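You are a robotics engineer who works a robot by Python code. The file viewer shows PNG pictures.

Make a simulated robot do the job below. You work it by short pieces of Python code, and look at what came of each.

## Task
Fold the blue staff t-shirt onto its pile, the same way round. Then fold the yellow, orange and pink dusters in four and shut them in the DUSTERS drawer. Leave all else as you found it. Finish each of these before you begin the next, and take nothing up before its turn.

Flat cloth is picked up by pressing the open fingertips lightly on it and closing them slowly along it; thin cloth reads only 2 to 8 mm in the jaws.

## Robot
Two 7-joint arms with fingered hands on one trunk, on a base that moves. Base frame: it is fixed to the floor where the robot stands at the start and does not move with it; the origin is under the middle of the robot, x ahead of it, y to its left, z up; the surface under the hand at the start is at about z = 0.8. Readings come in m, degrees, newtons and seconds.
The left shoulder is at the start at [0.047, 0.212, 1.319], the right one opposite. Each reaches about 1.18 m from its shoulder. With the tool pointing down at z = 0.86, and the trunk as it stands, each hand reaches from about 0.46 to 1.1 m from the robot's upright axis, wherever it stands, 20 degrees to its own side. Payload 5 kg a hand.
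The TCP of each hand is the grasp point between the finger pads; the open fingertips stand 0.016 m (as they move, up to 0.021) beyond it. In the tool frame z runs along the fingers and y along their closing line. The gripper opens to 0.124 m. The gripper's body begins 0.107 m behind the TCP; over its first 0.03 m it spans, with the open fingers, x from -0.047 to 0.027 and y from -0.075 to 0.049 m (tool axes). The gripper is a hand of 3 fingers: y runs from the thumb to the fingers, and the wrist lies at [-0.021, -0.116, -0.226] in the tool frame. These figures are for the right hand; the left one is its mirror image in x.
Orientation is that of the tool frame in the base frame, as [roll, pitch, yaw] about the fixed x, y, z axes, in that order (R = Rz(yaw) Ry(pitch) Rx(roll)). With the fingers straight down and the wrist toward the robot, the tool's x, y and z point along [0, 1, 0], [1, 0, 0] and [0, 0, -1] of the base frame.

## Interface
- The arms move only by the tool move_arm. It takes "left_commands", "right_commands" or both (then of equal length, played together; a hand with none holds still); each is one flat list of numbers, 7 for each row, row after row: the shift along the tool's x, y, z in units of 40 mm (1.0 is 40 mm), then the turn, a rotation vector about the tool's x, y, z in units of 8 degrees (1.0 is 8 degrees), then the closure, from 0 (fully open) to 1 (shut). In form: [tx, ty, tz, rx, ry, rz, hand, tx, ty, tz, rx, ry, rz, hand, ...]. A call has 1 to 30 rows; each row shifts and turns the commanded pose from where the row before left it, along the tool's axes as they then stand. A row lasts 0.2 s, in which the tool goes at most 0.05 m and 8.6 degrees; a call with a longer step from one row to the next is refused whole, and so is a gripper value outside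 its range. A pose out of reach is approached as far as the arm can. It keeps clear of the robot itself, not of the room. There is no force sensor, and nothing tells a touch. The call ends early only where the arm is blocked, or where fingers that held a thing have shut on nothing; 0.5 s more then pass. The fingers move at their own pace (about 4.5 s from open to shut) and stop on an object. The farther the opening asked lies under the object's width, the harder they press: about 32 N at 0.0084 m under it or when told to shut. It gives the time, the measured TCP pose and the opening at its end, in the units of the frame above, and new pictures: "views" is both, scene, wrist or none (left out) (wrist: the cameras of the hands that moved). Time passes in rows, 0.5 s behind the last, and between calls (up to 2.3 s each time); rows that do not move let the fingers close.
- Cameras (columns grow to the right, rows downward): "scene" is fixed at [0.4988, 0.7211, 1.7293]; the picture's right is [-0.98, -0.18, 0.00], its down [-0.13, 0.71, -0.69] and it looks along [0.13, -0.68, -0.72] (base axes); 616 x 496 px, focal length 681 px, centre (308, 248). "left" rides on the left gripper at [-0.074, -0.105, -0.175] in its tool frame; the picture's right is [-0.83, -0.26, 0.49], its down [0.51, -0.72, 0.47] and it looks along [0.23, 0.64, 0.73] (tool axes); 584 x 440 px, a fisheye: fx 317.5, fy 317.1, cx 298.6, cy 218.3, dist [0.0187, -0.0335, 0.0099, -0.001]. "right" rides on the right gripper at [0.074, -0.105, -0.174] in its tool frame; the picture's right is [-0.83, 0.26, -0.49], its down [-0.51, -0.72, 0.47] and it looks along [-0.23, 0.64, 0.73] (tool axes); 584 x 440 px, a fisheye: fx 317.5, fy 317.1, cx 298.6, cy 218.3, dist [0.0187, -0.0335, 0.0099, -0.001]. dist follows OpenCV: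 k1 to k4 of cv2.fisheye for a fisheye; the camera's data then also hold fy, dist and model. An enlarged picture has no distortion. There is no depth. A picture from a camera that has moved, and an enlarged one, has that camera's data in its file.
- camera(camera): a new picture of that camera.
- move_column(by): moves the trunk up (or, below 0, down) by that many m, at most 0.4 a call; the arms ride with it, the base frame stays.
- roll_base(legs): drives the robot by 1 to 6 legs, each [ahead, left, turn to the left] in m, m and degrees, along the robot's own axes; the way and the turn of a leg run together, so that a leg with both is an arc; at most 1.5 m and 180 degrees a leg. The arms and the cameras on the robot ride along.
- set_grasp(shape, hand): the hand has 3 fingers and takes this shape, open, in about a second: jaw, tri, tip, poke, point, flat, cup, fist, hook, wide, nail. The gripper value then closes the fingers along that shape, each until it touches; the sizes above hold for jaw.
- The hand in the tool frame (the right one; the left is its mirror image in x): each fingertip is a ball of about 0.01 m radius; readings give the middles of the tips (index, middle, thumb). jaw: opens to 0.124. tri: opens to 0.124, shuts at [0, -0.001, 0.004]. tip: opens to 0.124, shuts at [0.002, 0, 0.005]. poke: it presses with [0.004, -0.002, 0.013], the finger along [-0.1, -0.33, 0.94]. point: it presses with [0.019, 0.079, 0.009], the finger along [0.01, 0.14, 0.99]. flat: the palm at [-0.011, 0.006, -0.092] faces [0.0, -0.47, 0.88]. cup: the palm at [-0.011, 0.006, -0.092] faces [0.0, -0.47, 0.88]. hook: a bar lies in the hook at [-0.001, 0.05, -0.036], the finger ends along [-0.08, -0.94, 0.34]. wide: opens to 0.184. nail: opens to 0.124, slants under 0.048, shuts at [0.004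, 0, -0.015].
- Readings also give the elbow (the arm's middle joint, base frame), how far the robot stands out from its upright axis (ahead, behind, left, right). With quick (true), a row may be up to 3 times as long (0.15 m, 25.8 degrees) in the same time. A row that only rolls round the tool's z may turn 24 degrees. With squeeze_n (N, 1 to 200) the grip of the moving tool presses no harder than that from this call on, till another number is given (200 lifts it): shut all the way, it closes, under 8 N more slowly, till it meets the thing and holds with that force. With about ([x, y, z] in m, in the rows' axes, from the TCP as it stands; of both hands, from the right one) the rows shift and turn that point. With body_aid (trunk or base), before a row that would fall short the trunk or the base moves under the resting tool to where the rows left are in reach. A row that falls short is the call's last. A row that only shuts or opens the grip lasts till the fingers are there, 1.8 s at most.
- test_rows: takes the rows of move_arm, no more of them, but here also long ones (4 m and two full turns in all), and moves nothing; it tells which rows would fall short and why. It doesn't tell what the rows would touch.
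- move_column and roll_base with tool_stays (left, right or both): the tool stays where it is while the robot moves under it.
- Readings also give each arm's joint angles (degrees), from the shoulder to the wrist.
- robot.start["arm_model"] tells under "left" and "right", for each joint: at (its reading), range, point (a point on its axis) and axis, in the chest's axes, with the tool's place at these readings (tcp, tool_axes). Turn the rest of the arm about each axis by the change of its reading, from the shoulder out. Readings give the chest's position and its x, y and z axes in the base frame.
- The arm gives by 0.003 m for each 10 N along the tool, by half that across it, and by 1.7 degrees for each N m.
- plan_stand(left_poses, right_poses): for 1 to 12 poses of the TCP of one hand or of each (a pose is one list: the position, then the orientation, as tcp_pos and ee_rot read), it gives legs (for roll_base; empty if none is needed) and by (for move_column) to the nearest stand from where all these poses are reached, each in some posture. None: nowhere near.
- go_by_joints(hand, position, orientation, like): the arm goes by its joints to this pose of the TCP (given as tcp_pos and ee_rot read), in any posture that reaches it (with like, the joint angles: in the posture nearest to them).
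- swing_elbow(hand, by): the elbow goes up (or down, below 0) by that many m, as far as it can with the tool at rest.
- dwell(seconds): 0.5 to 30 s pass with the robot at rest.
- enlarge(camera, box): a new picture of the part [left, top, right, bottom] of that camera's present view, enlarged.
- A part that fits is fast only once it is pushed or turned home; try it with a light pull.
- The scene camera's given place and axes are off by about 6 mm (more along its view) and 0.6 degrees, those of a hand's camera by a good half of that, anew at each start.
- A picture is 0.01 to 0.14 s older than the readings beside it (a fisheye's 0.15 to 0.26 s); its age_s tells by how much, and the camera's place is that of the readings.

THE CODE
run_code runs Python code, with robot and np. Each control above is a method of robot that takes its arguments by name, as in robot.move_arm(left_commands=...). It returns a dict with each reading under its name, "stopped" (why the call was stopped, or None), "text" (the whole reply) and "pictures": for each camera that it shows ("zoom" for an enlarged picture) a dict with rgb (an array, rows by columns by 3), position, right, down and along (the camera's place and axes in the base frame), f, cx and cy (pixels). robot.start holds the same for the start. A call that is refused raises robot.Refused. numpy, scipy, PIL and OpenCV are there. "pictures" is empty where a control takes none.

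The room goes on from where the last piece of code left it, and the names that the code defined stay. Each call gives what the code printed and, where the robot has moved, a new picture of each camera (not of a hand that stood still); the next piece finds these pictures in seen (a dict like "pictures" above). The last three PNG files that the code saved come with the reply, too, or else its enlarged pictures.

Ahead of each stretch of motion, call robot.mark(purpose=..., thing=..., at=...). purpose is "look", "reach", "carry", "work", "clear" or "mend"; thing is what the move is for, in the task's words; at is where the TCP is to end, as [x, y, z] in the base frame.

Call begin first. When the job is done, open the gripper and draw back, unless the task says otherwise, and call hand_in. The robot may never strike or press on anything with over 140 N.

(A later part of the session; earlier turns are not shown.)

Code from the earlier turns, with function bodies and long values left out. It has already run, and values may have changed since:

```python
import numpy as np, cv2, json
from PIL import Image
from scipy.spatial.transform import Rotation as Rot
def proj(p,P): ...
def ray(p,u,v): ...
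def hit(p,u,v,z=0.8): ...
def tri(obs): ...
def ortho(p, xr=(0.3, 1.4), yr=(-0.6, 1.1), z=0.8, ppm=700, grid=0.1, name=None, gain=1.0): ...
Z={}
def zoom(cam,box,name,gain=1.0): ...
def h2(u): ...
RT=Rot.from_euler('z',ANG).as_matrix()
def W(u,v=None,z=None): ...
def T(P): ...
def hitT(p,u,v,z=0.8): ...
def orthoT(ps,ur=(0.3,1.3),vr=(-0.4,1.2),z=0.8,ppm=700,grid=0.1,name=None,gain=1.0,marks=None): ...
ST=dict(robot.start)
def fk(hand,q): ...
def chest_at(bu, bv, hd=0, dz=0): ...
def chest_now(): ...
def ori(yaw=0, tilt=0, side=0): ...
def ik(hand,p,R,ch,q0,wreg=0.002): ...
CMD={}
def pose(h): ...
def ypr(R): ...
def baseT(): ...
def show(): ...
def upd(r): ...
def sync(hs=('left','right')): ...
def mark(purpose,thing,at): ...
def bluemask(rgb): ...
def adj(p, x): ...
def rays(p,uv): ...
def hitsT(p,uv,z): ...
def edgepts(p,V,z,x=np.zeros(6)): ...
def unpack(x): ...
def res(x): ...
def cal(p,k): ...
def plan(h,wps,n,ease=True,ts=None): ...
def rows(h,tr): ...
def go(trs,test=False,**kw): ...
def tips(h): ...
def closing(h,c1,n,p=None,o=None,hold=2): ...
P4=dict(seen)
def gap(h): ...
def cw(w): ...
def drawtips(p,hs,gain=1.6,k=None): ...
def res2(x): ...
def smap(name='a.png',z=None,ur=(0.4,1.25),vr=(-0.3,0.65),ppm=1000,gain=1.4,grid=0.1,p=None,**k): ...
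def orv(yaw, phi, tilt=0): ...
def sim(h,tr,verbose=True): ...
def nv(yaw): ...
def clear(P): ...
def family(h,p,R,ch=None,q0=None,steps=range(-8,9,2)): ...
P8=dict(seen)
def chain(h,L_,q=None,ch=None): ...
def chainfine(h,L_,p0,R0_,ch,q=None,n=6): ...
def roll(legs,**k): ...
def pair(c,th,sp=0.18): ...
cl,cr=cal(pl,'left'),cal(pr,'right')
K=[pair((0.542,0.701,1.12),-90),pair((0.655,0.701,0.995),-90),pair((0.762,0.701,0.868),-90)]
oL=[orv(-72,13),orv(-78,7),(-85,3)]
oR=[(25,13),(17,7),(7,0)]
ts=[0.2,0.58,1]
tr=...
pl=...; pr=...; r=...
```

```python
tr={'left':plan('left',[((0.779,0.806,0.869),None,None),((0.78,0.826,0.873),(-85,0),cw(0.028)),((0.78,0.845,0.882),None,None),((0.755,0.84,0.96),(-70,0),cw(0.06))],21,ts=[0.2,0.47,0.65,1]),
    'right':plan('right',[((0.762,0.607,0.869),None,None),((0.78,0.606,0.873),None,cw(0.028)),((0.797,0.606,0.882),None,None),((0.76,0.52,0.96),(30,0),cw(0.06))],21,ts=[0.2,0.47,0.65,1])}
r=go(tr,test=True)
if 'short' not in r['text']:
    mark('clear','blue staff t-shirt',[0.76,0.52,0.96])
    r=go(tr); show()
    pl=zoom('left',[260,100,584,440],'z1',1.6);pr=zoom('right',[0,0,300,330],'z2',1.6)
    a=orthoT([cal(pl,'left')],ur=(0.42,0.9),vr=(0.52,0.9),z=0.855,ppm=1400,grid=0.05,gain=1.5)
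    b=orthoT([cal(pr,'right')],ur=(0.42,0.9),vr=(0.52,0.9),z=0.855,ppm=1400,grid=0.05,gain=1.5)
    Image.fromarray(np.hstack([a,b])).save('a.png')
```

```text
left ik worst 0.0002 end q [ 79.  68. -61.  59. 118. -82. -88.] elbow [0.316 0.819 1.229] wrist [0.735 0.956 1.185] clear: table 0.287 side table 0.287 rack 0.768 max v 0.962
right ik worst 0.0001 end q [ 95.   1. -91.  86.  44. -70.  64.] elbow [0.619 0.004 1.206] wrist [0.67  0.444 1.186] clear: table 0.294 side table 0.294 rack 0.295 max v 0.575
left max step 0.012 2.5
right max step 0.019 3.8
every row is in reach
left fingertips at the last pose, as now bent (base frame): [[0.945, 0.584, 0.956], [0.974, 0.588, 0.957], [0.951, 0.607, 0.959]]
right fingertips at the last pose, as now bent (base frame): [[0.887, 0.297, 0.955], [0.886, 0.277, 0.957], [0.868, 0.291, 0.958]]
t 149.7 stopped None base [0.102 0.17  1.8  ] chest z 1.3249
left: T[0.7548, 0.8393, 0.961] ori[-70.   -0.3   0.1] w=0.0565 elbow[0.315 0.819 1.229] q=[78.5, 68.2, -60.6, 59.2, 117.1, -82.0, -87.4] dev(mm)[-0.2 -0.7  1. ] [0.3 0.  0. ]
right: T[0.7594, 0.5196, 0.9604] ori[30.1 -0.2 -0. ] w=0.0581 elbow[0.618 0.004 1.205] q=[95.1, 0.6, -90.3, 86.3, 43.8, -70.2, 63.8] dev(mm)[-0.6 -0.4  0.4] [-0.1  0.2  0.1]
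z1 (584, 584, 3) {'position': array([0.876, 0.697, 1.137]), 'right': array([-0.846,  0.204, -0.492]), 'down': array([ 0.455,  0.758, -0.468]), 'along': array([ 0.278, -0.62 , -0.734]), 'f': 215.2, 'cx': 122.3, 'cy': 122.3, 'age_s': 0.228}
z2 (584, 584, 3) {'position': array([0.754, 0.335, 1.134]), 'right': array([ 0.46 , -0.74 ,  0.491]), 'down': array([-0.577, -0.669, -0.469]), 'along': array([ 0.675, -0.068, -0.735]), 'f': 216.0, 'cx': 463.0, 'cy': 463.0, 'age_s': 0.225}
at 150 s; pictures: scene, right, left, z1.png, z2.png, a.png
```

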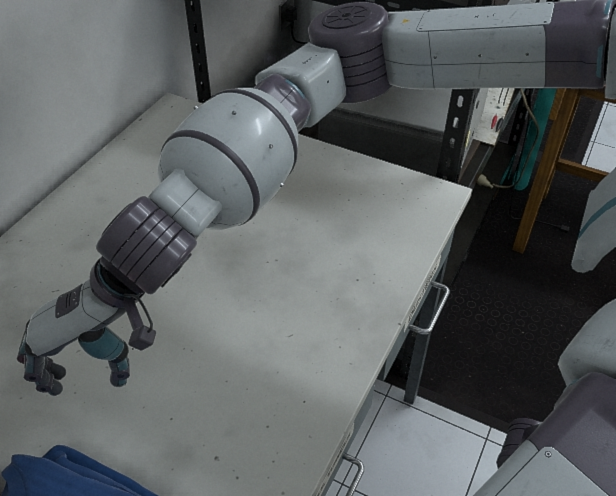

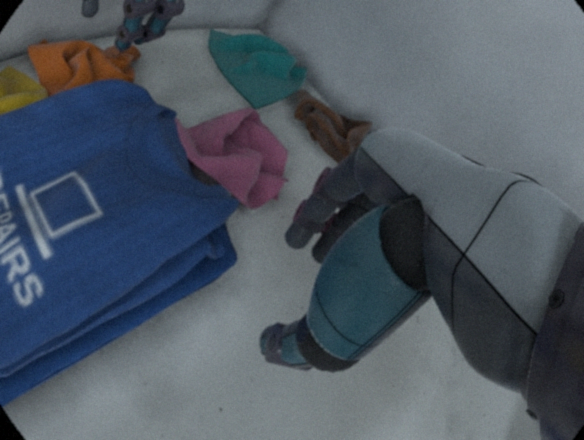

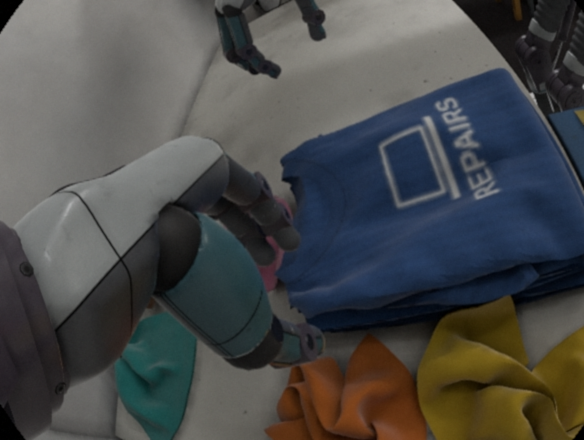

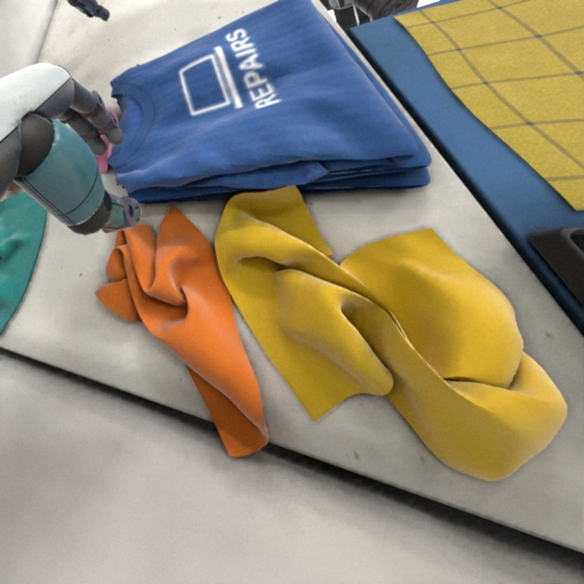

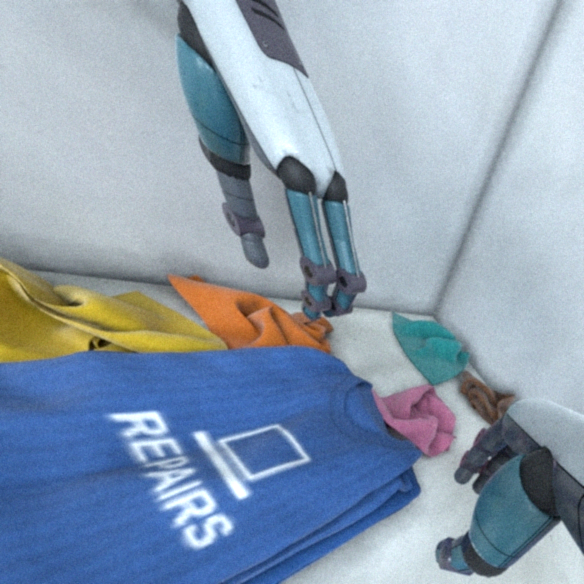

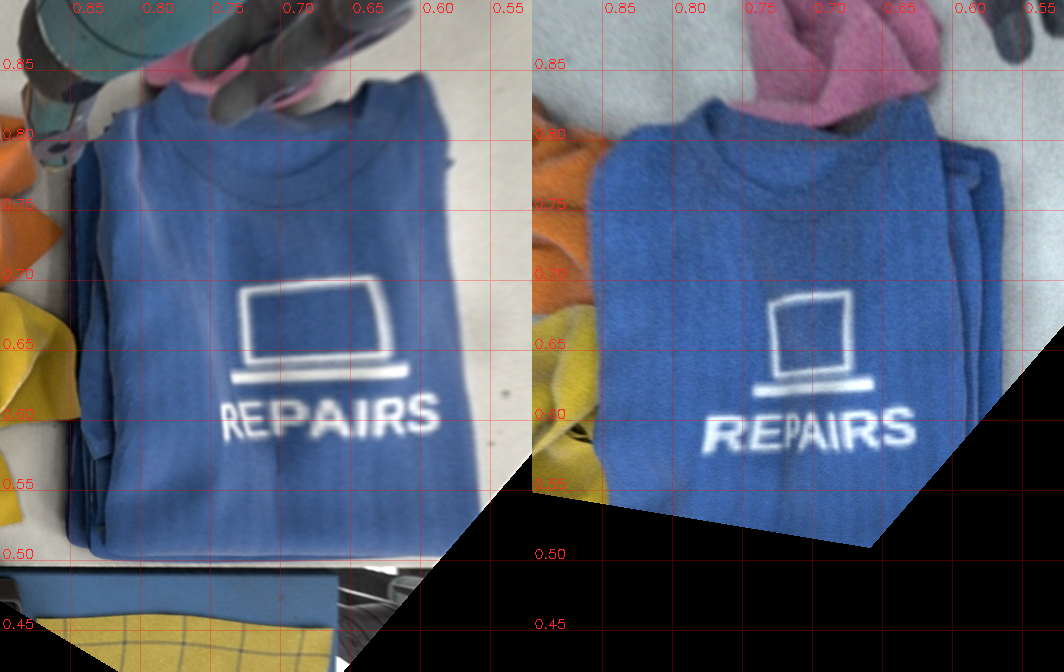

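```python
P10=dict(seen); pl10=pl; pr10=pr
pz=zoom('left',[400,280,584,440],'z1',1.5)
orthoT([cal(pz,'left'),cal(pl10,'left')],ur=(0.42,0.92),vr=(0.78,1.12),z=0.805,ppm=2000,grid=0.05,gain=1.4,name='a.png')
zoom('right',[0,20,150,140],'z2',1.6);
```

```text
z1 (584, 584, 3) {'position': array([0.876, 0.697, 1.137]), 'right': array([-0.846,  0.204, -0.492]), 'down': array([ 0.455,  0.758, -0.468]), 'along': array([ 0.278, -0.62 , -0.734]), 'f': 300.9, 'cx': -61.5, 'cy': -61.5, 'age_s': 0.228}
z2 (584, 584, 3) {'position': array([0.754, 0.335, 1.134]), 'right': array([ 0.46 , -0.74 ,  0.491]), 'down': array([-0.577, -0.669, -0.469]), 'along': array([ 0.675, -0.068, -0.735]), 'f': 311.9, 'cx': 668.7, 'cy': 668.7, 'age_s': 0.225}
at 150 s; pictures: z1.png, a.png, z2.png
```

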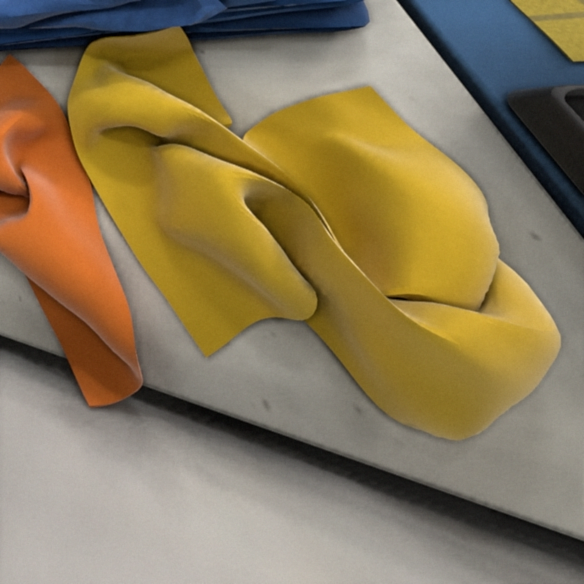

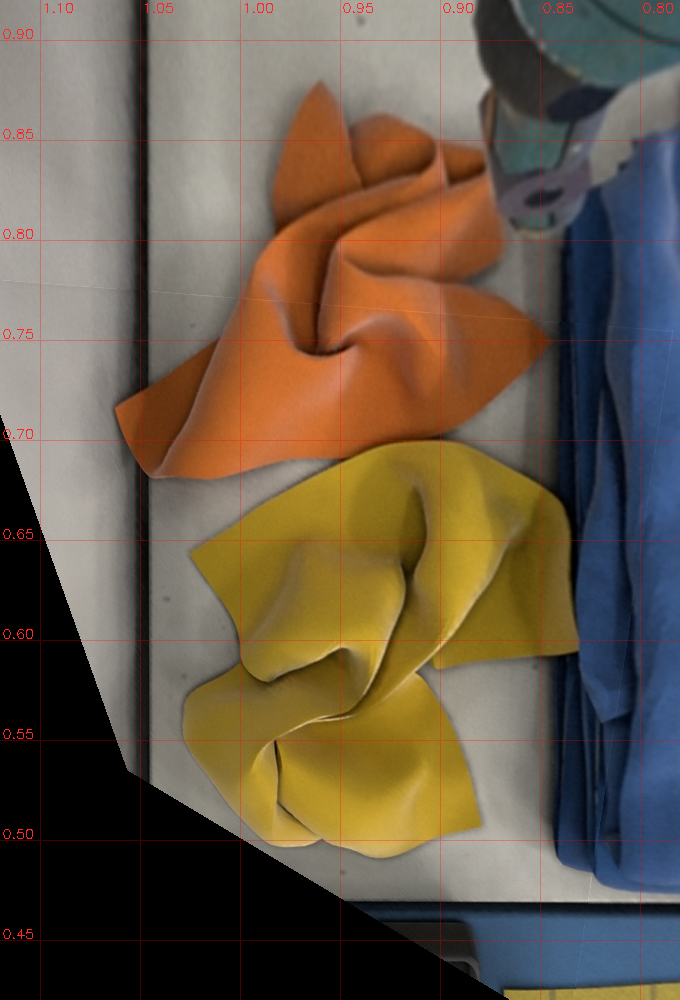

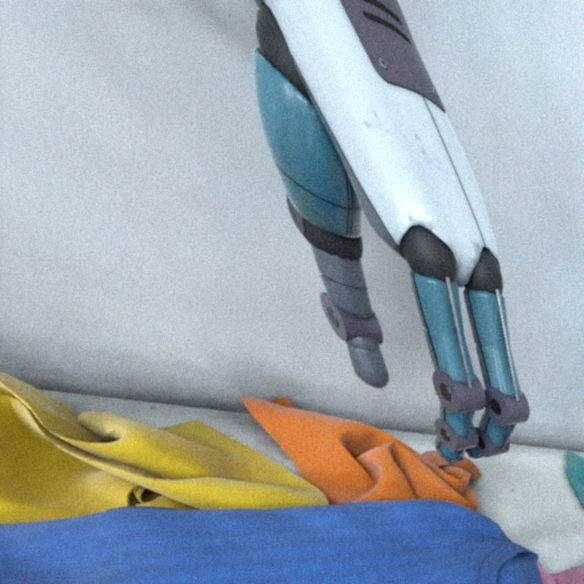

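```python
A=np.array([0.507,0.88,0]); g=A+0.022*nv(55)+[0,0,0.85]
tr={'left':plan('left',[((0.62,0.86,0.96),(-10,0),cw(0.038)),((0.53,0.89,0.91),(42,1),None),(g,(55,1.5),None)],22,ts=[0.45,0.8,1]),
    'right':plan('right',[((0.72,0.3,0.98),(25,5),cw(0.038)),((0.66,0.08,0.98),(15,8),None)],22)}
r=go(tr,test=True)
p,R=pose('right')
for k,q0,P in family('right',p,R):
    if k%3==0 and 0<=k<=24:
        q=q0; L_=[]
        for pp,RR,c in tr['right']:
            q,e,er,PP=ik('right',pp,RR,chest_now(),q); L_.append(np.r_[clear(PP),e])
        L_=np.array(L_); print(k,q0.round(0),'start elbow',P[3],'end',q.round(0),PP[3],L_[:,:2].min(0),L_[:,2].max().round(4))
```

```text
left ik worst 0.0001 end q [ 66. 100. -86. 112.  30. -48. 103.] elbow [0.093 0.857 1.353] wrist [0.432 0.811 1.073] clear: table 0.273 side table 0.273 rack 0.768 max v 0.955
right ik worst 0.0002 end q [ 91.  57. -92. 138.  27. -73.  78.] elbow [ 0.445 -0.412  1.228] wrist [0.524 0.022 1.187] clear: table 0.387 side table 0.414 rack 0.0 max v 0.432
left max step 0.02 8.7
right max step 0.026 1.2
every row is in reach
left fingertips at the last pose, as now bent (base frame): [[0.784, 0.739, 0.847], [0.769, 0.758, 0.847], [0.717, 0.695, 0.845]]
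right fingertips at the last pose, as now bent (base frame): [[0.697, -0.097, 0.98], [0.697, -0.122, 0.98], [0.617, -0.105, 0.97]]
0 [ 95.   1. -90.  86.  44. -70.  64.] start elbow [0.618 0.004 1.205] end [ 91.  57. -92. 138.  27. -73.  78.] [ 0.445 -0.412  1.228] [0.    0.387] 0.0002
3 [ 86.  -0. -80.  86.  37. -76.  56.] start elbow [0.597 0.009 1.142] end [ 76.  56. -76. 138.  27. -77.  69.] [ 0.422 -0.409  1.165] [0.    0.331] 0.0002
6 [ 78.  -2. -70.  86.  29. -81.  48.] start elbow [0.568 0.025 1.084] end [ 61.  52. -59. 138.  26. -81.  60.] [ 0.395 -0.392  1.095] [0.019 0.257] 0.0002
9 [ 70.  -6. -61.  86.  20. -85.  40.] start elbow [0.531 0.051 1.036] end [ 47.  44. -42. 138.  23. -87.  48.] [ 0.359 -0.351  1.015] [0.073 0.187] 0.0001
12 [ 63. -11. -52.  86.  12. -88.  31.] start elbow [0.488 0.086 0.999] end [ 37.  32. -29. 138.  19. -92.  34.] [ 0.318 -0.278  0.934] [0.147 0.131] 0.0001
15 [ 56. -17. -44.  86.   2. -89.  21.] start elbow [0.442 0.128 0.975] end [ 30.  19. -18. 138.  13. -97.  18.] [ 0.281 -0.18   0.877] [0.227 0.112] 0.0002
at 150 s; pictures: scene
```

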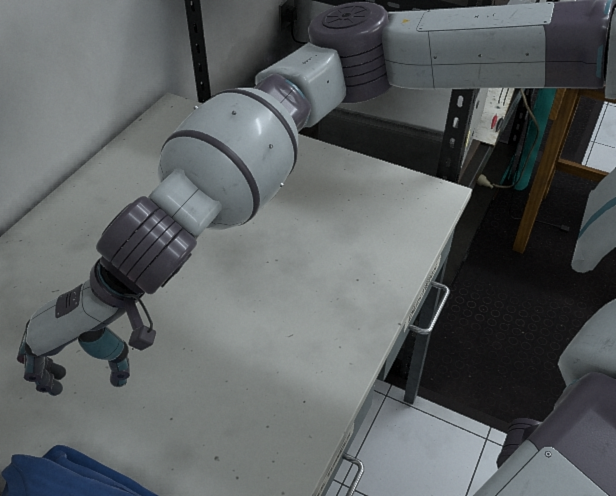

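```python
def jpath(h,p,R,like,n=11):
    ch=chest_now(); q1,e,er,P=ik(h,p,R,ch,like); q0=np.array(ST[h+'_joint angles']); print(h,'target q',q1.round(0),round(e,4))
    for t in np.linspace(0,1,n):
        q=q0+(q1-q0)*t; a,b,Pp,_=fk(h,q); Pp=Pp@ch[1].T+ch[0]; print('  ',(ch[1]@a+ch[0]),ypr(ch[1]@b).round(0),'elbow',Pp[3],'wrist',Pp[5],np.round(clear(Pp),3))
    return q1
def gj(h,p,R,like):
    R=R if isinstance(R,np.ndarray) else ori(*R)
    r=upd(robot.go_by_joints(hand=h,position=[float(x) for x in W(p)],orientation=[float(x) for x in Rot.from_matrix(RT@R).as_euler('xyz',degrees=True)],like=[float(x) for x in like]))
    CMD[h]=[np.array(p,float),R,CMD[h][2]]
    if r['stopped']: print('STOPPED',r['stopped']); sync([h])
    return r
qR=jpath('right',(0.68,0.03,0.98),ori(15,8),[33,25,-20,130,15,-95,20],7)
qL=jpath('left',(0.53,0.89,0.94),ori(45,1),[30,55,0,115,0,-85,85],7)
```

```text
right target q [ 30.  26. -15. 136.  21. -92.  20.] 0.0
   [0.76  0.519 0.96 ] [30. -0. -0.] elbow [0.618 0.003 1.205] wrist [0.671 0.443 1.186] [0.294 0.386]
   [0.723 0.503 0.975] [34. -0.  7.] elbow [ 0.594 -0.034  1.126] wrist [0.654 0.399 1.197] [0.269 0.326]
   [0.714 0.456 0.993] [34.  2. 12.] elbow [ 0.554 -0.074  1.055] wrist [0.649 0.332 1.206] [0.231 0.255]
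   [0.72  0.379 1.002] [31.  5. 14.] elbow [ 0.5   -0.115  0.994] wrist [0.644 0.247 1.205] [0.19  0.194]
   [0.724 0.276 0.998] [26.  7. 13.] elbow [ 0.434 -0.157  0.946] wrist [0.629 0.151 1.198] [0.157 0.146]
   [0.713 0.156 0.987] [20.  8.  8.] elbow [ 0.36  -0.199  0.915] wrist [0.596 0.056 1.189] [0.164 0.14 ]
   [0.68 0.03 0.98] [15.  8.  0.] elbow [ 0.281 -0.241  0.901] wrist [ 0.544 -0.028  1.187] [0.178 0.185]
left target q [-20.  56.  42. 116.  38. -72.  47.] 0.0001
   [0.755 0.839 0.96 ] [-70.  -0.   0.] elbow [0.315 0.819 1.229] wrist [0.735 0.954 1.187] [0.768 0.387]
   [0.728 0.789 0.904] [-59.  -7.  -9.] elbow [0.295 0.814 1.179] wrist [0.729 0.893 1.137] [0.768 0.337]
   [0.695 0.761 0.866] [-44. -14. -12.] elbow [0.258 0.808 1.133] wrist [0.697 0.852 1.104] [0.768 0.304]
   [0.659 0.758 0.846] [-24. -18. -10.] elbow [0.204 0.803 1.099] wrist [0.646 0.831 1.09 ] [0.768 0.29 ]
   [0.62  0.782 0.847] [ -0. -18.  -5.] elbow [0.138 0.798 1.08 ] wrist [0.58  0.825 1.095] [0.768 0.29 ]
   [0.577 0.83  0.876] [ 24. -12.  -1.] elbow [0.065 0.792 1.083] wrist [0.506 0.825 1.12 ] [0.768 0.313]
   [0.53 0.89 0.94] [45.  1.  0.] elbow [-0.008  0.786  1.108] wrist [0.43  0.82  1.164] [0.768 0.362]
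at 150 s; pictures: none, as the robot has not moved
```

```python
mark('clear','blue staff t-shirt',[0.68,0.03,0.98])
r=gj('right',(0.68,0.03,0.98),(15,8),qR); show()
tr={'left':plan('left',[((0.62,0.86,0.96),(-10,0),cw(0.038)),((0.53,0.89,0.91),(42,1),None),(g,(55,1.5),None)],24,ts=[0.45,0.8,1])}
mark('reach','yellow duster',g)
r=go(tr); show()
pl=zoom('left',[200,150,450,420],'z1',1.6)
orthoT([cal(pl,'left')],ur=(0.43,0.66),vr=(0.80,1.03),z=0.805,ppm=2600,grid=0.05,gain=1.5,name='a.png',marks=tips('left'));
```

```text
STOPPED stopped (right hand): the arm was blocked; the commanded pose is now the measured one
t 152.3 stopped stopped (right hand): the arm was blocked; the commanded pose is now the measured one base [0.102 0.17  1.9  ] chest z 1.3242
left: T[0.7557, 0.8395, 0.9612] ori[-70.   -0.2   0.1] w=0.0566 elbow[0.315 0.819 1.229] q=[78.7, 68.1, -60.5, 59.3, 117.0, -82.1, -87.3] dev(mm)[ 0.7 -0.5  1.2] [ 0.2 -0.   0. ]
right: T[0.7359, 0.2824, 0.9604] ori[22.9  2.2 12.7] w=0.0582 elbow[ 0.489 -0.216  1.022] q=[64.4, 26.4, -57.0, 114.8, 34.5, -77.1, 50.8] dev(mm)[0. 0. 0.] [0. 0. 0.]
t 158.4 stopped None base [0.103 0.17  1.9  ] chest z 1.3252
left: T[0.5197, 0.8974, 0.8504] ori[54.8  1.9  0. ] w=0.0375 elbow[0.093 0.858 1.355] q=[64.3, 100.2, -85.4, 112.7, 28.8, -48.5, 103.9] dev(mm)[ 0.1 -0.6  0.4] [ 0.3 -0.2 -0.2]
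right: T[0.7364, 0.2841, 0.9621] ori[23.   2.8 12.8] w=0.0582 elbow[ 0.488 -0.218  1.022] q=[64.1, 26.5, -56.9, 115.0, 34.2, -76.6, 50.8] dev(mm)[0.5 1.7 1.7] [ 0.3 -0.5  0.1]
z1 (584, 584, 3) {'position': array([0.707, 0.592, 1.022]), 'right': array([ 0.33 , -0.801, -0.5  ]), 'down': array([-0.868, -0.049, -0.494]), 'along': array([ 0.371,  0.597, -0.711]), 'f': 555.5, 'cx': 226.2, 'cy': 131.3, 'age_s': 0.238}
at 158 s; pictures: scene, right, left, z1.png, a.png
```

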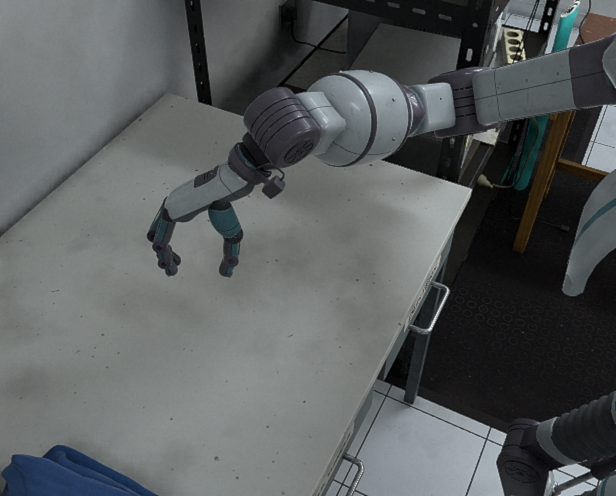

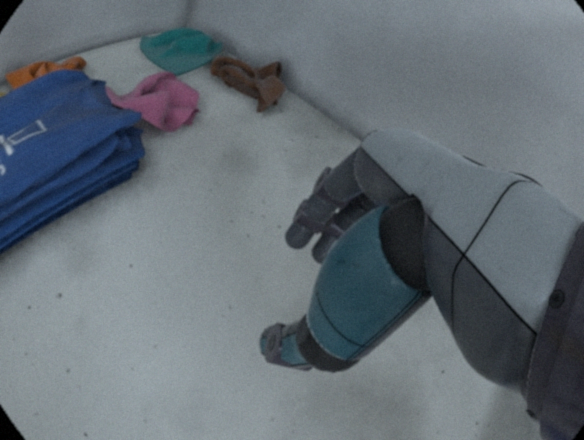

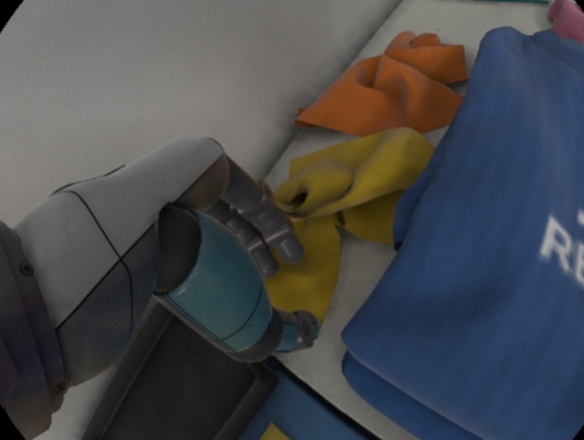

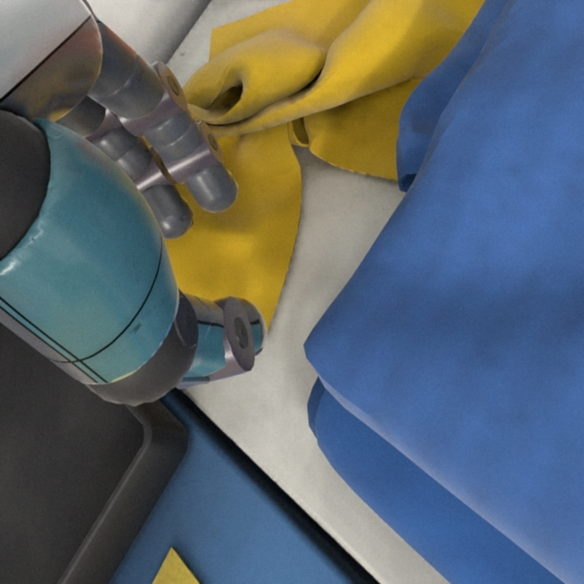

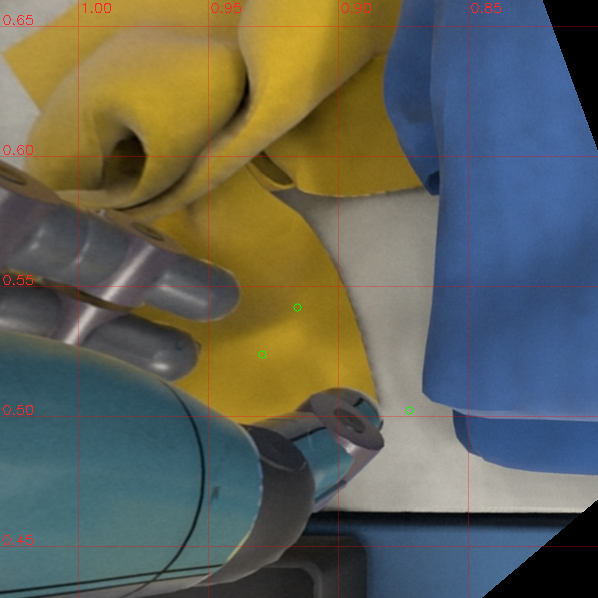

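```python
p=robot.camera(camera='scene')['pictures']['scene']
d=np.abs(cv2.GaussianBlur(p['rgb'].astype(float),(0,0),1)-cv2.GaussianBlur(P8['scene']['rgb'].astype(float),(0,0),1))
up=lambda im:cv2.resize(np.clip(im[0:260,170:616].astype(float)*1.7,0,255).astype(np.uint8),None,fx=1.4,fy=1.4)
Image.fromarray(np.hstack([up(P4['scene']['rgb']),up(p['rgb'])])).save('a.png')
pp,R=pose('right')
for k,q0,P in family('right',pp,R):
    if k%2==0 and -4<=k<=14: print(k,q0.round(0),'elbow',P[3],np.round(clear(P),3))
```

```text
-4 [ 76.  32. -71. 115.  38. -69.  62.] elbow [ 0.526 -0.251  1.101] [0.054 0.301]
-2 [ 70.  29. -64. 115.  36. -73.  56.] elbow [ 0.508 -0.236  1.061] [0.069 0.261]
0 [ 64.  26. -57. 115.  34. -77.  51.] elbow [ 0.488 -0.216  1.023] [0.089 0.223]
2 [ 59.  23. -50. 115.  31. -80.  45.] elbow [ 0.467 -0.19   0.987] [0.116 0.187]
4 [ 54.  18. -44. 115.  28. -84.  39.] elbow [ 0.443 -0.158  0.954] [0.152 0.154]
6 [ 49.  13. -38. 115.  25. -87.  33.] elbow [ 0.419 -0.121  0.927] [0.195 0.129]
8 [ 45.   8. -32. 115.  21. -90.  26.] elbow [ 0.395 -0.079  0.906] [0.243 0.115]
10 [ 42.   2. -27. 115.  17. -92.  19.] elbow [ 0.371 -0.033  0.891] [0.295 0.114]
12 [ 39.  -4. -22. 115.  12. -94.  12.] elbow [0.349 0.015 0.883] [0.348 0.124]
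14 [ 37. -11. -18. 115.   8. -95.   5.] elbow [0.328 0.065 0.884] [0.398 0.137]
at 158 s; pictures: a.png
```

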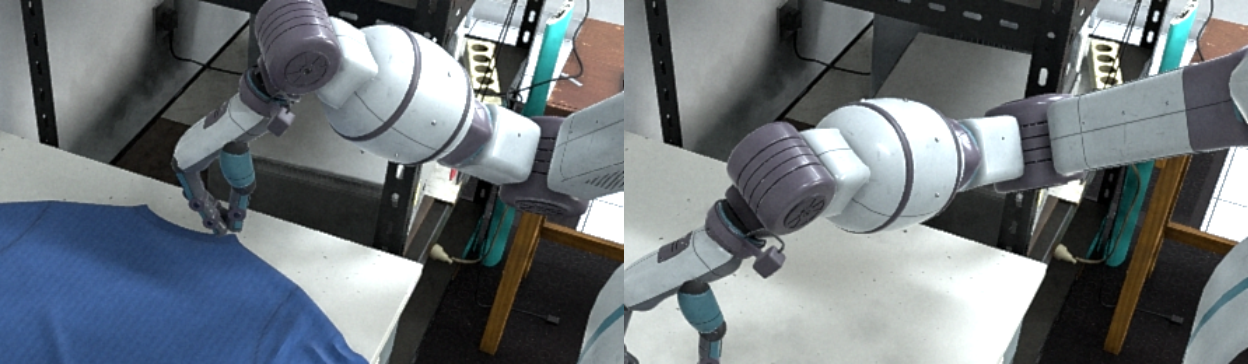

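```python
mark('mend','yellow duster',[0.736,0.284,0.962])
r=upd(robot.swing_elbow(hand='right',by=-0.105)); sync(['right']); CMD['right'][2]=cw(0.06); show()
gL=np.array([0.515,0.901,0.8135])
mark('reach','yellow duster',gL)
r=go({'left':plan('left',[(gL,(55,2.5),None)],6)}); show()
r=go({'left':closing('left',1.0,9,gL+0.012*nv(55),(55,2),1)}); show(); print(ST['left_fingertips'],gap('left'))
zoom('left',[220,200,400,380],'z1',1.6);
```

```text
t 159.8 stopped None base [0.103 0.17  1.9  ] chest z 1.3243
left: T[0.5195, 0.8977, 0.8519] ori[54.8  1.9  0. ] w=0.0375 elbow[0.092 0.858 1.355] q=[64.4, 100.3, -85.2, 112.7, 29.0, -48.5, 103.7] dev(mm)[-0.1 -0.4  1.9] [ 0.3 -0.2 -0.2]
right: T[0.7358, 0.2824, 0.9623] ori[22.9  2.7 12.9] w=0.0582 elbow[ 0.408 -0.104  0.916] q=[47.4, 11.0, -35.1, 115.1, 23.4, -88.5, 29.9] dev(mm)[0. 0. 0.] [0. 0. 0.]
t 161.5 stopped None base [0.103 0.17  1.9  ] chest z 1.3245
left: T[0.5148, 0.8991, 0.8186] ori[54.8  2.4  0.1] w=0.038 elbow[0.106 0.86  1.341] q=[62.8, 97.9, -87.4, 110.4, 24.3, -47.2, 108.3] dev(mm)[-0.2 -1.9  5.1] [-0.   0.1 -0.2]
right: T[0.7358, 0.2812, 0.9627] ori[22.8  2.8 12.8] w=0.0582 elbow[ 0.409 -0.105  0.916] q=[47.5, 11.1, -35.3, 115.1, 23.3, -88.4, 30.0] dev(mm)[ 0.  -1.2  0.4] [-0.1 -0.1 -0.1]
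t 163.9 stopped None base [0.102 0.17  1.9  ] chest z 1.3244
left: T[0.5213, 0.9095, 0.8161] ori[54.8  2.4 -0.3] w=0.0027 elbow[0.109 0.861 1.338] q=[62.7, 97.4, -87.0, 108.5, 25.0, -45.8, 107.6] dev(mm)[-0.6 -1.3  2.6] [ 0.2 -0.5 -0.2]
right: T[0.7358, 0.2818, 0.9628] ori[22.8  2.8 12.8] w=0.0582 elbow[ 0.409 -0.105  0.916] q=[47.5, 11.1, -35.3, 115.1, 23.3, -88.5, 30.0] dev(mm)[ 0.1 -0.6  0.5] [-0.1 -0.1 -0.1]
[[-0.0144, 0.0064, 0.0036], [0.0163, 0.0046, 0.0008], [-0.0013, 0.0034, -0.0025]] [0.015 0.018]
z1 (584, 584, 3) {'position': array([0.71 , 0.602, 0.987]), 'right': array([ 0.334, -0.8  , -0.498]), 'down': array([-0.863, -0.048, -0.503]), 'along': array([ 0.379,  0.598, -0.706]), 'f': 912.2, 'cx': 252.5, 'cy': 54.6, 'age_s': 0.225}
at 164 s; pictures: scene, left, z1.png
```

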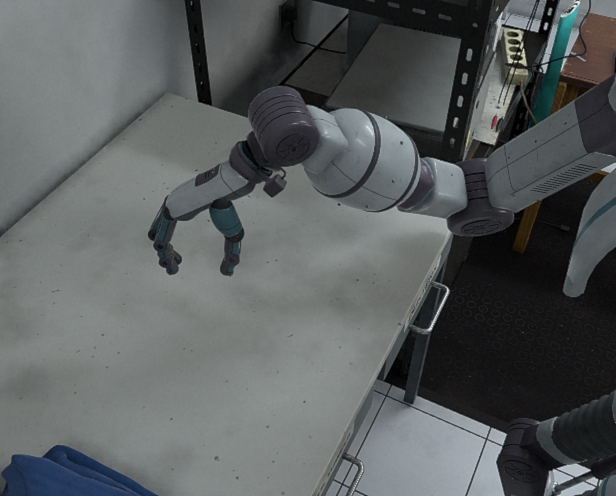

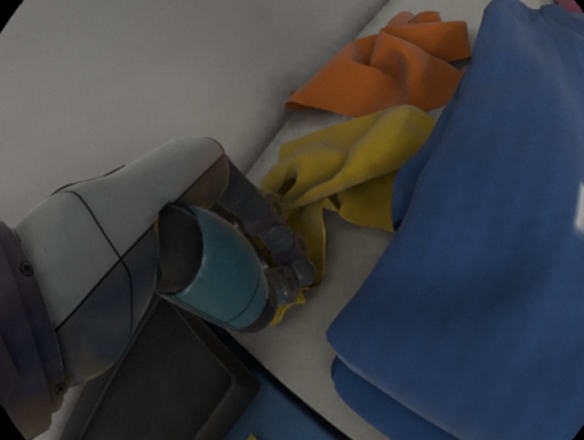

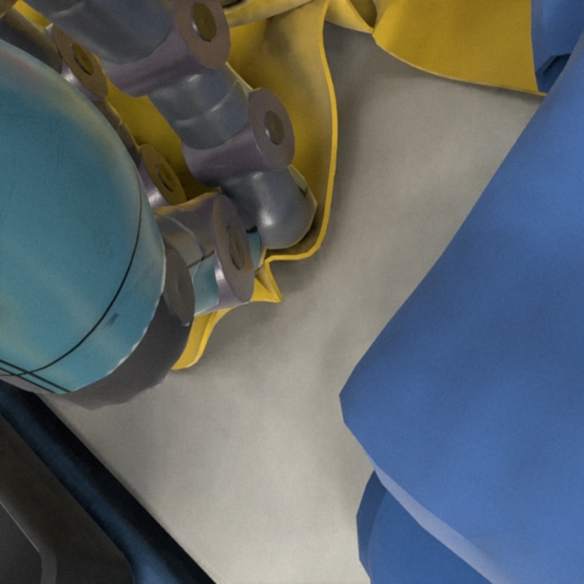

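```python
mark('carry','yellow duster',[0.55,0.92,1.25])
r=go({'left':plan('left',[((0.53,0.915,0.90),(50,2),None)],7)}); show(); print(ST['left_fingertips'],gap('left'))
zoom('left',[200,150,450,420],'z1',1.6);
```

```text
STOPPED stopped in row 3 (left hand): the held thing left the tool; the commanded pose is now the measured one
t 165.5 stopped stopped in row 3 (left hand): the held thing left the tool; the commanded pose is now the measured one base [0.103 0.17  1.9  ] chest z 1.3244
left: T[0.5252, 0.9112, 0.8466] ori[53.2  2.  -0.1] w=0.0 elbow[0.093 0.858 1.35 ] q=[66.8, 99.8, -87.6, 110.1, 29.3, -45.7, 101.2] dev(mm)[ -4.8  -3.8 -53.4] [-0.1 -0.1  3.2]
right: T[0.7366, 0.2821, 0.9635] ori[22.8  2.9 12.8] w=0.0582 elbow[ 0.41  -0.105  0.917] q=[47.6, 11.0, -35.3, 115.2, 23.3, -88.5, 30.0] dev(mm)[ 0.8 -0.4  1.2] [-0.  -0.2 -0. ]
t 165.5 stopped stopped in row 3 (left hand): the held thing left the tool; the commanded pose is now the measured one base [0.103 0.17  1.9  ] chest z 1.3244
left: T[0.5252, 0.9112, 0.8466] ori[53.2  2.  -0.1] w=0.0 elbow[0.093 0.858 1.35 ] q=[66.8, 99.8, -87.6, 110.1, 29.3, -45.7, 101.2] dev(mm)[0. 0. 0.] [0. 0. 0.]
right: T[0.7366, 0.2821, 0.9635] ori[22.8  2.9 12.8] w=0.0582 elbow[ 0.41  -0.105  0.917] q=[47.6, 11.0, -35.3, 115.2, 23.3, -88.5, 30.0] dev(mm)[ 0.8 -0.4  1.2] [-0.  -0.2 -0. ]
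[[-0.0112, 0.0023, 0.002], [0.0163, 0.0052, 0.0023], [0.0024, 0.0075, -0.0029]] [0.015 0.015]
z1 (584, 584, 3) {'position': array([0.712, 0.605, 1.018]), 'right': array([ 0.309, -0.809, -0.5  ]), 'down': array([-0.868, -0.025, -0.496]), 'along': array([ 0.389,  0.587, -0.71 ]), 'f': 555.5, 'cx': 226.2, 'cy': 131.3, 'age_s': 0.238}
at 165 s; pictures: scene, left, z1.png
```

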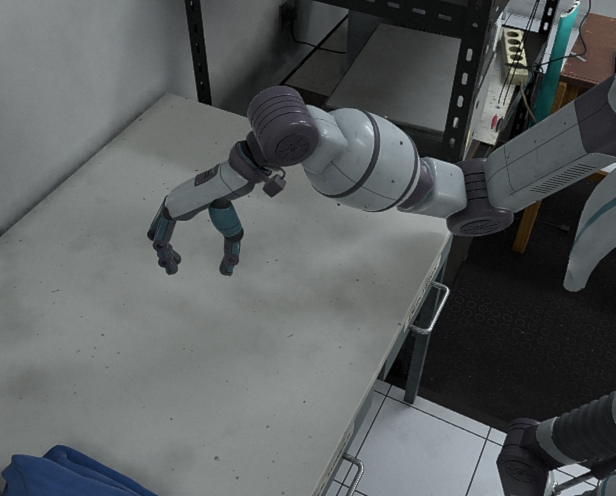

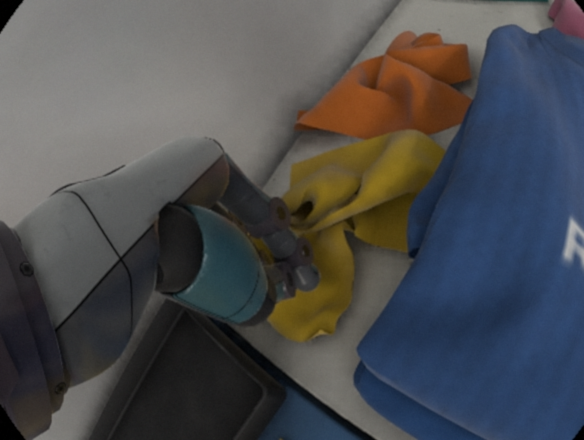

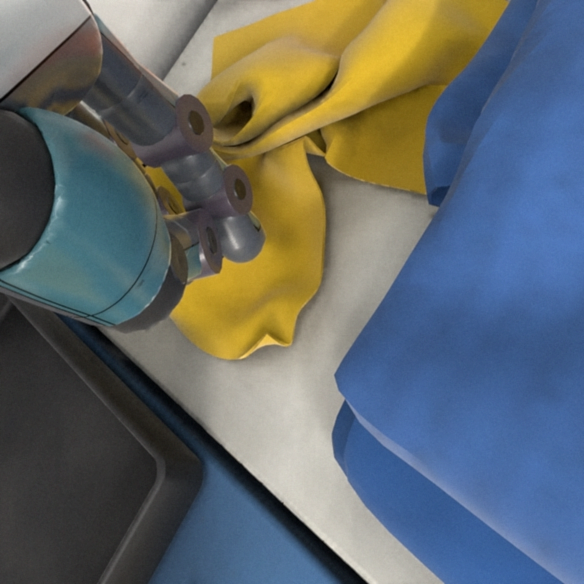

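```python
pl=zoom('left',[255,270,365,360],'z1',1.6)
orthoT([cal(pl,'left'),cal(Z['z1'],'left'),cal(seen['left'],'left')],ur=(0.43,0.66),vr=(0.80,1.03),z=0.805,ppm=2600,grid=0.05,gain=1.5,name='a.png',marks=tips('left'));
```

```text
z1 (584, 584, 3) {'position': array([0.712, 0.605, 1.018]), 'right': array([ 0.309, -0.809, -0.5  ]), 'down': array([-0.868, -0.025, -0.496]), 'along': array([ 0.389,  0.587, -0.71 ]), 'f': 1558.0, 'cx': 230.2, 'cy': -214.6, 'age_s': 0.238}
at 165 s; pictures: z1.png, a.png
```

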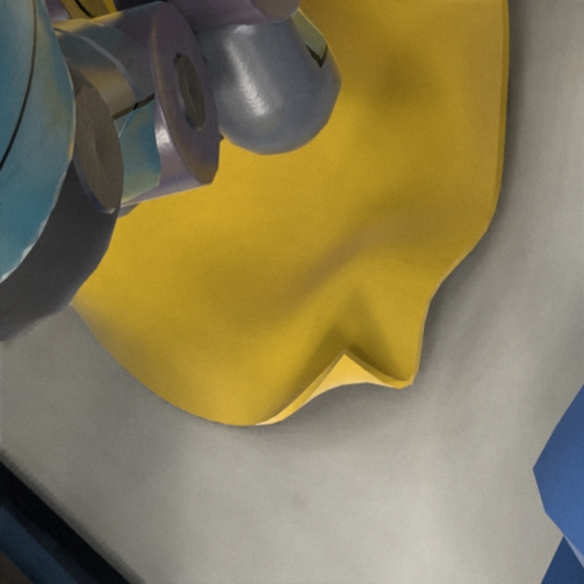

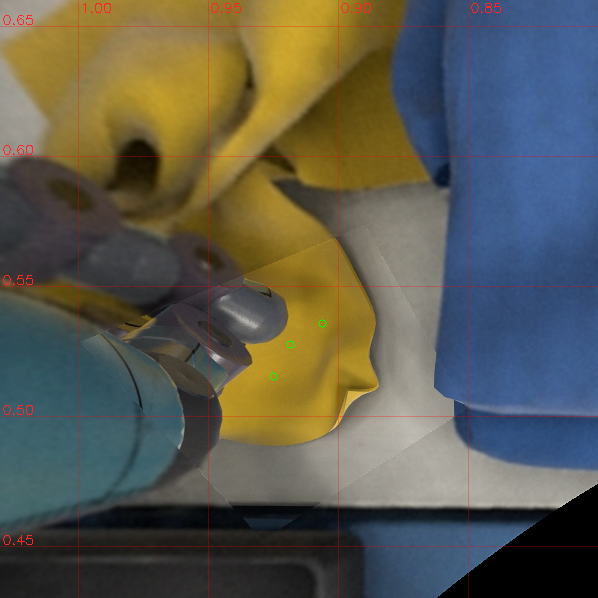

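```python
gL=np.array([0.503,0.891,0.8168])+0.039*nv(48)
mark('mend','yellow duster',gL)
tr={'left':plan('left',[(gL+[0,0,0.03],(48,2),cw(0.058)),(gL,None,None)],16,ts=[0.7,1])}
r=go(tr); show(); print(ST['left_fingertips'])
zoom('left',[220,200,400,380],'z1',1.6);
```

```text
t 169.0 stopped None base [0.103 0.17  1.9  ] chest z 1.3245
left: T[0.5289, 0.92, 0.8193] ori[48.2  1.9  0.1] w=0.0574 elbow[0.105 0.86  1.34 ] q=[65.0, 97.9, -88.7, 106.1, 26.4, -39.5, 99.8] dev(mm)[-0.2  0.   2.5] [-0.   0.1  0.2]
right: T[0.7364, 0.2818, 0.9637] ori[22.8  2.8 12.8] w=0.0582 elbow[ 0.41  -0.104  0.917] q=[47.6, 11.0, -35.3, 115.1, 23.4, -88.5, 30.0] dev(mm)[ 0.6 -0.7  1.4] [-0.1 -0.1 -0.1]
[[-0.0086, 0.0384, 0.0057], [0.0155, 0.0387, 0.0052], [0.0002, -0.0401, 0.0041]]
z1 (584, 584, 3) {'position': array([0.708, 0.617, 0.991]), 'right': array([ 0.235, -0.833, -0.502]), 'down': array([-0.868,  0.052, -0.493]), 'along': array([ 0.437,  0.551, -0.711]), 'f': 912.2, 'cx': 252.5, 'cy': 54.6, 'age_s': 0.247}
at 169 s; pictures: scene, left, z1.png
```

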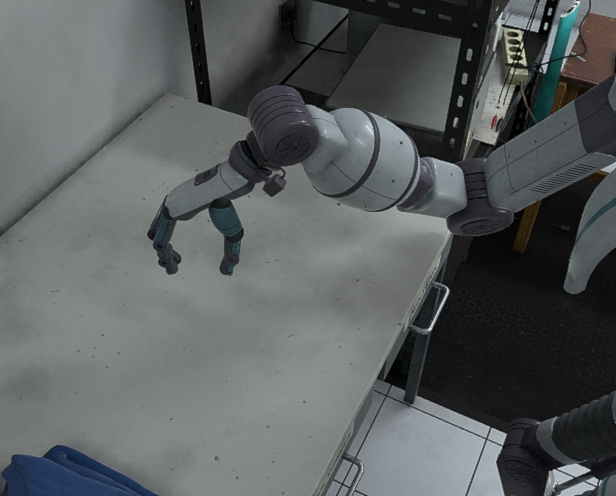

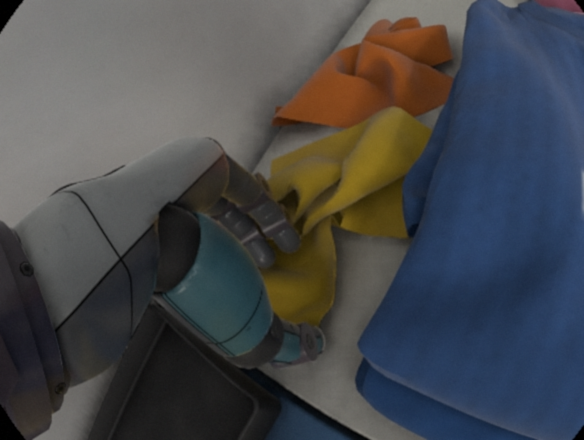

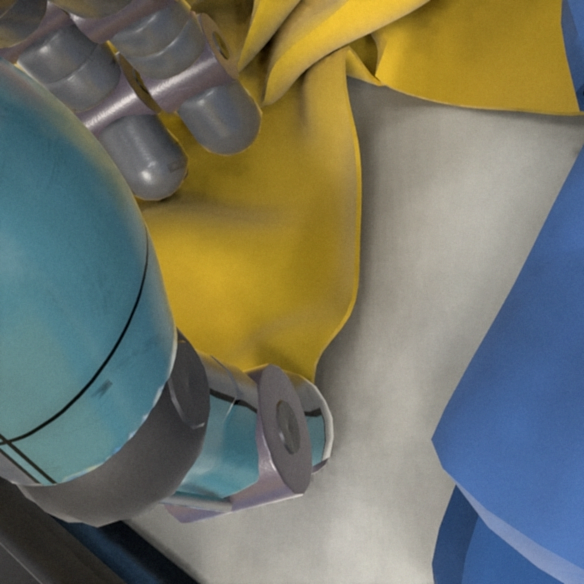

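```python
mark('mend','yellow duster',gL)
r=go({'left':closing('left',cw(0.025),12,None,None,0)}); show()
zoom('left',[220,200,400,380],'z1',1.6);
```

```text
t 172.7 stopped None base [0.103 0.17  1.9  ] chest z 1.3244
left: T[0.5291, 0.9199, 0.8176] ori[48.1  2.   0.2] w=0.0232 elbow[0.105 0.859 1.339] q=[65.0, 97.8, -88.8, 106.1, 26.0, -39.5, 100.1] dev(mm)[ 0.  -0.1  0.8] [0.1 0.1 0.1]
right: T[0.7365, 0.2819, 0.9634] ori[22.8  2.8 12.8] w=0.0582 elbow[ 0.41  -0.104  0.917] q=[47.6, 11.0, -35.3, 115.1, 23.4, -88.5, 30.0] dev(mm)[ 0.8 -0.5  1.1] [-0.1 -0.1 -0.1]
z1 (584, 584, 3) {'position': array([0.707, 0.616, 0.989]), 'right': array([ 0.234, -0.832, -0.503]), 'down': array([-0.868,  0.054, -0.493]), 'along': array([ 0.438,  0.552, -0.71 ]), 'f': 912.2, 'cx': 252.5, 'cy': 54.6, 'age_s': 0.238}
at 173 s; pictures: scene, left, z1.png
```

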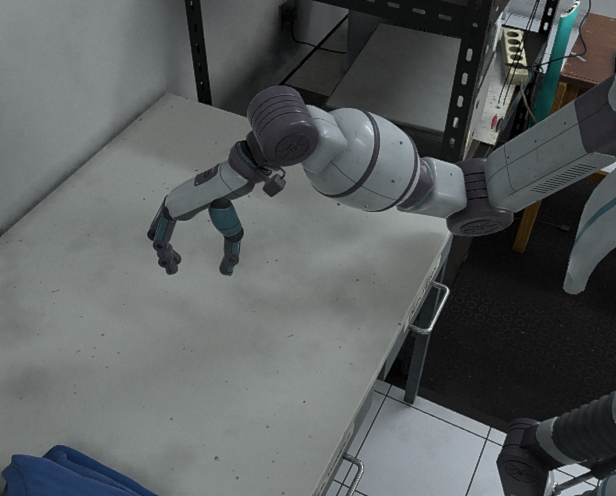

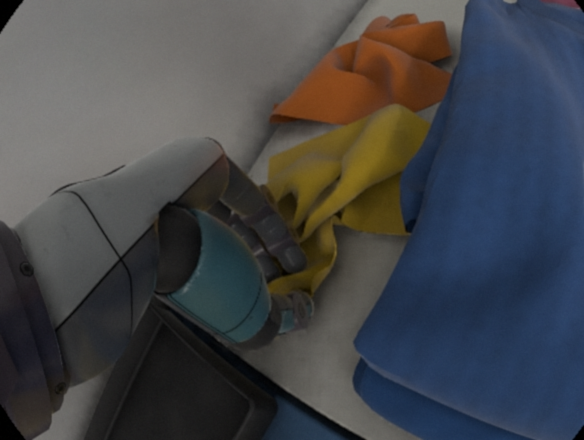

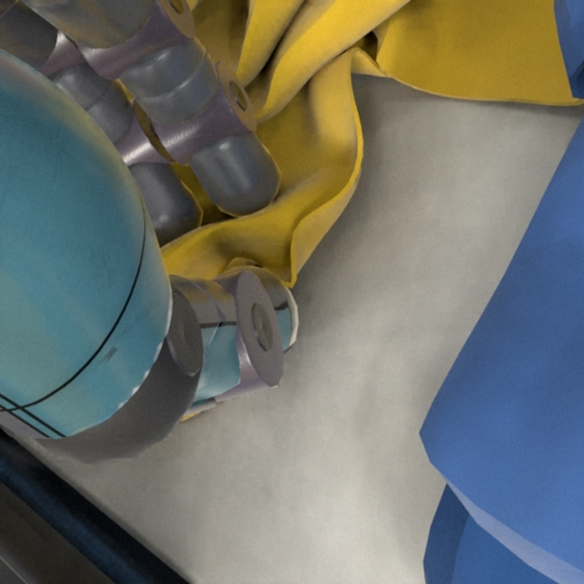

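```python
r=go({'left':closing('left',1.0,8,None,None,1)}); print(ST['left_width'],ST['left_fingertips'],gap('left'))
zoom('left',[220,200,400,380],'z1',1.6)
mark('carry','yellow duster',[0.58,0.92,1.05])
r=go({'left':plan('left',[((0.535,0.925,0.88),(45,2),None),((0.58,0.925,1.03),(25,6),None)],13)}); show(); print(ST['left_fingertips'],gap('left'))
```

```text
0.0056 [[-0.0108, 0.013, 0.0037], [0.0141, 0.0067, 0.002], [-0.0017, -0.006, 0.0018]] [0.021 0.02 ]
z1 (584, 584, 3) {'position': array([0.707, 0.616, 0.989]), 'right': array([ 0.234, -0.832, -0.502]), 'down': array([-0.868,  0.054, -0.494]), 'along': array([ 0.438,  0.551, -0.71 ]), 'f': 912.2, 'cx': 252.5, 'cy': 54.6, 'age_s': 0.232}
t 179.3 stopped None base [0.103 0.17  1.9  ] chest z 1.3249
left: T[0.5805, 0.9258, 1.0283] ori[25.  6.  0.] w=0.0004 elbow[0.047 0.84  1.429] q=[60.4, 110.3, -66.2, 108.8, 63.0, -28.0, 49.2] dev(mm)[ 0.5  0.8 -1.7] [ 0. -0. -0.]
right: T[0.7366, 0.2822, 0.9632] ori[22.8  2.8 12.8] w=0.0582 elbow[ 0.41  -0.105  0.917] q=[47.5, 11.1, -35.3, 115.0, 23.4, -88.4, 30.0] dev(mm)[ 0.8 -0.3  0.9] [-0.1 -0.1 -0.1]
[[-0.0137, 0.012, 0.0052], [0.0156, 0.0042, 0.0026], [-0.0041, -0.0037, 0.0025]] [0.019 0.021]
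at 180 s; pictures: scene, left, z1.png
```

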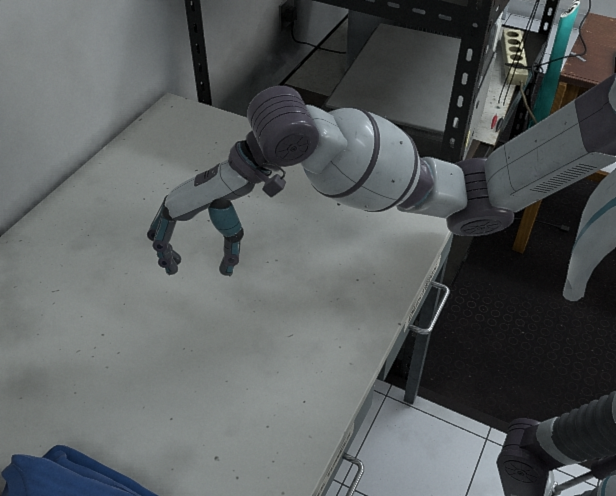

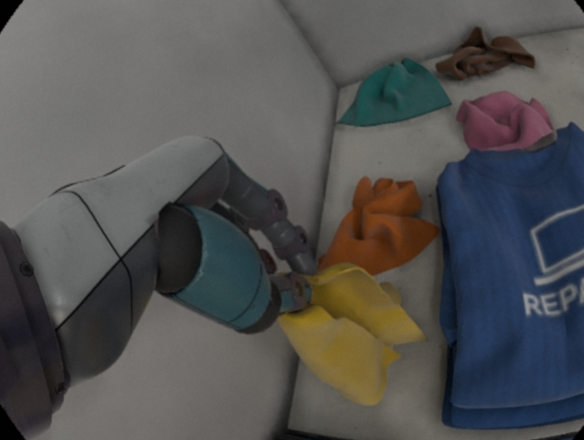

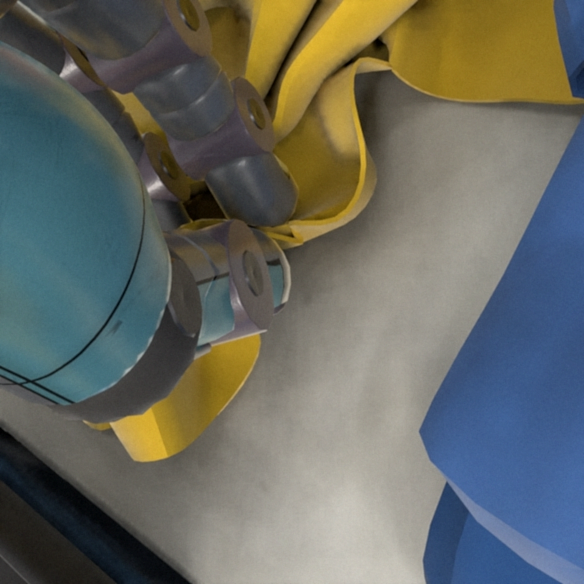

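```python
tr={'left':plan('left',[((0.59,0.915,1.18),(10,18),None),((0.61,0.89,1.31),(-10,30),None)],16),
    'right':plan('right',[((0.66,0.08,0.98),(45,25),cw(0.05))],16)}
r=go(tr,test=True)
```

```text
left ik worst 0.0001 end q [ 94. 113. -65. 102. 130. -38. -35.] elbow [-0.017  0.832  1.373] wrist [0.404 0.948 1.447] clear: table 0.45 side table 0.45 rack 0.768 max v 0.948
right ik worst 0.0001 end q [ 25.  43. -18. 135.  46. -54.   2.] elbow [ 0.235 -0.358  0.967] wrist [ 0.534 -0.077  1.135] clear: table 0.121 side table 0.561 rack 0.134 max v 0.159
left max step 0.023 3.9
right max step 0.017 2.5
every row is in reach
left fingertips at the last pose, as now bent (base frame): [[0.838, 0.67, 1.31], [0.843, 0.699, 1.309], [0.829, 0.685, 1.305]]
right fingertips at the last pose, as now bent (base frame): [[0.686, -0.079, 0.994], [0.698, -0.101, 0.994], [0.626, -0.122, 0.96]]
at 181 s; pictures: scene
```

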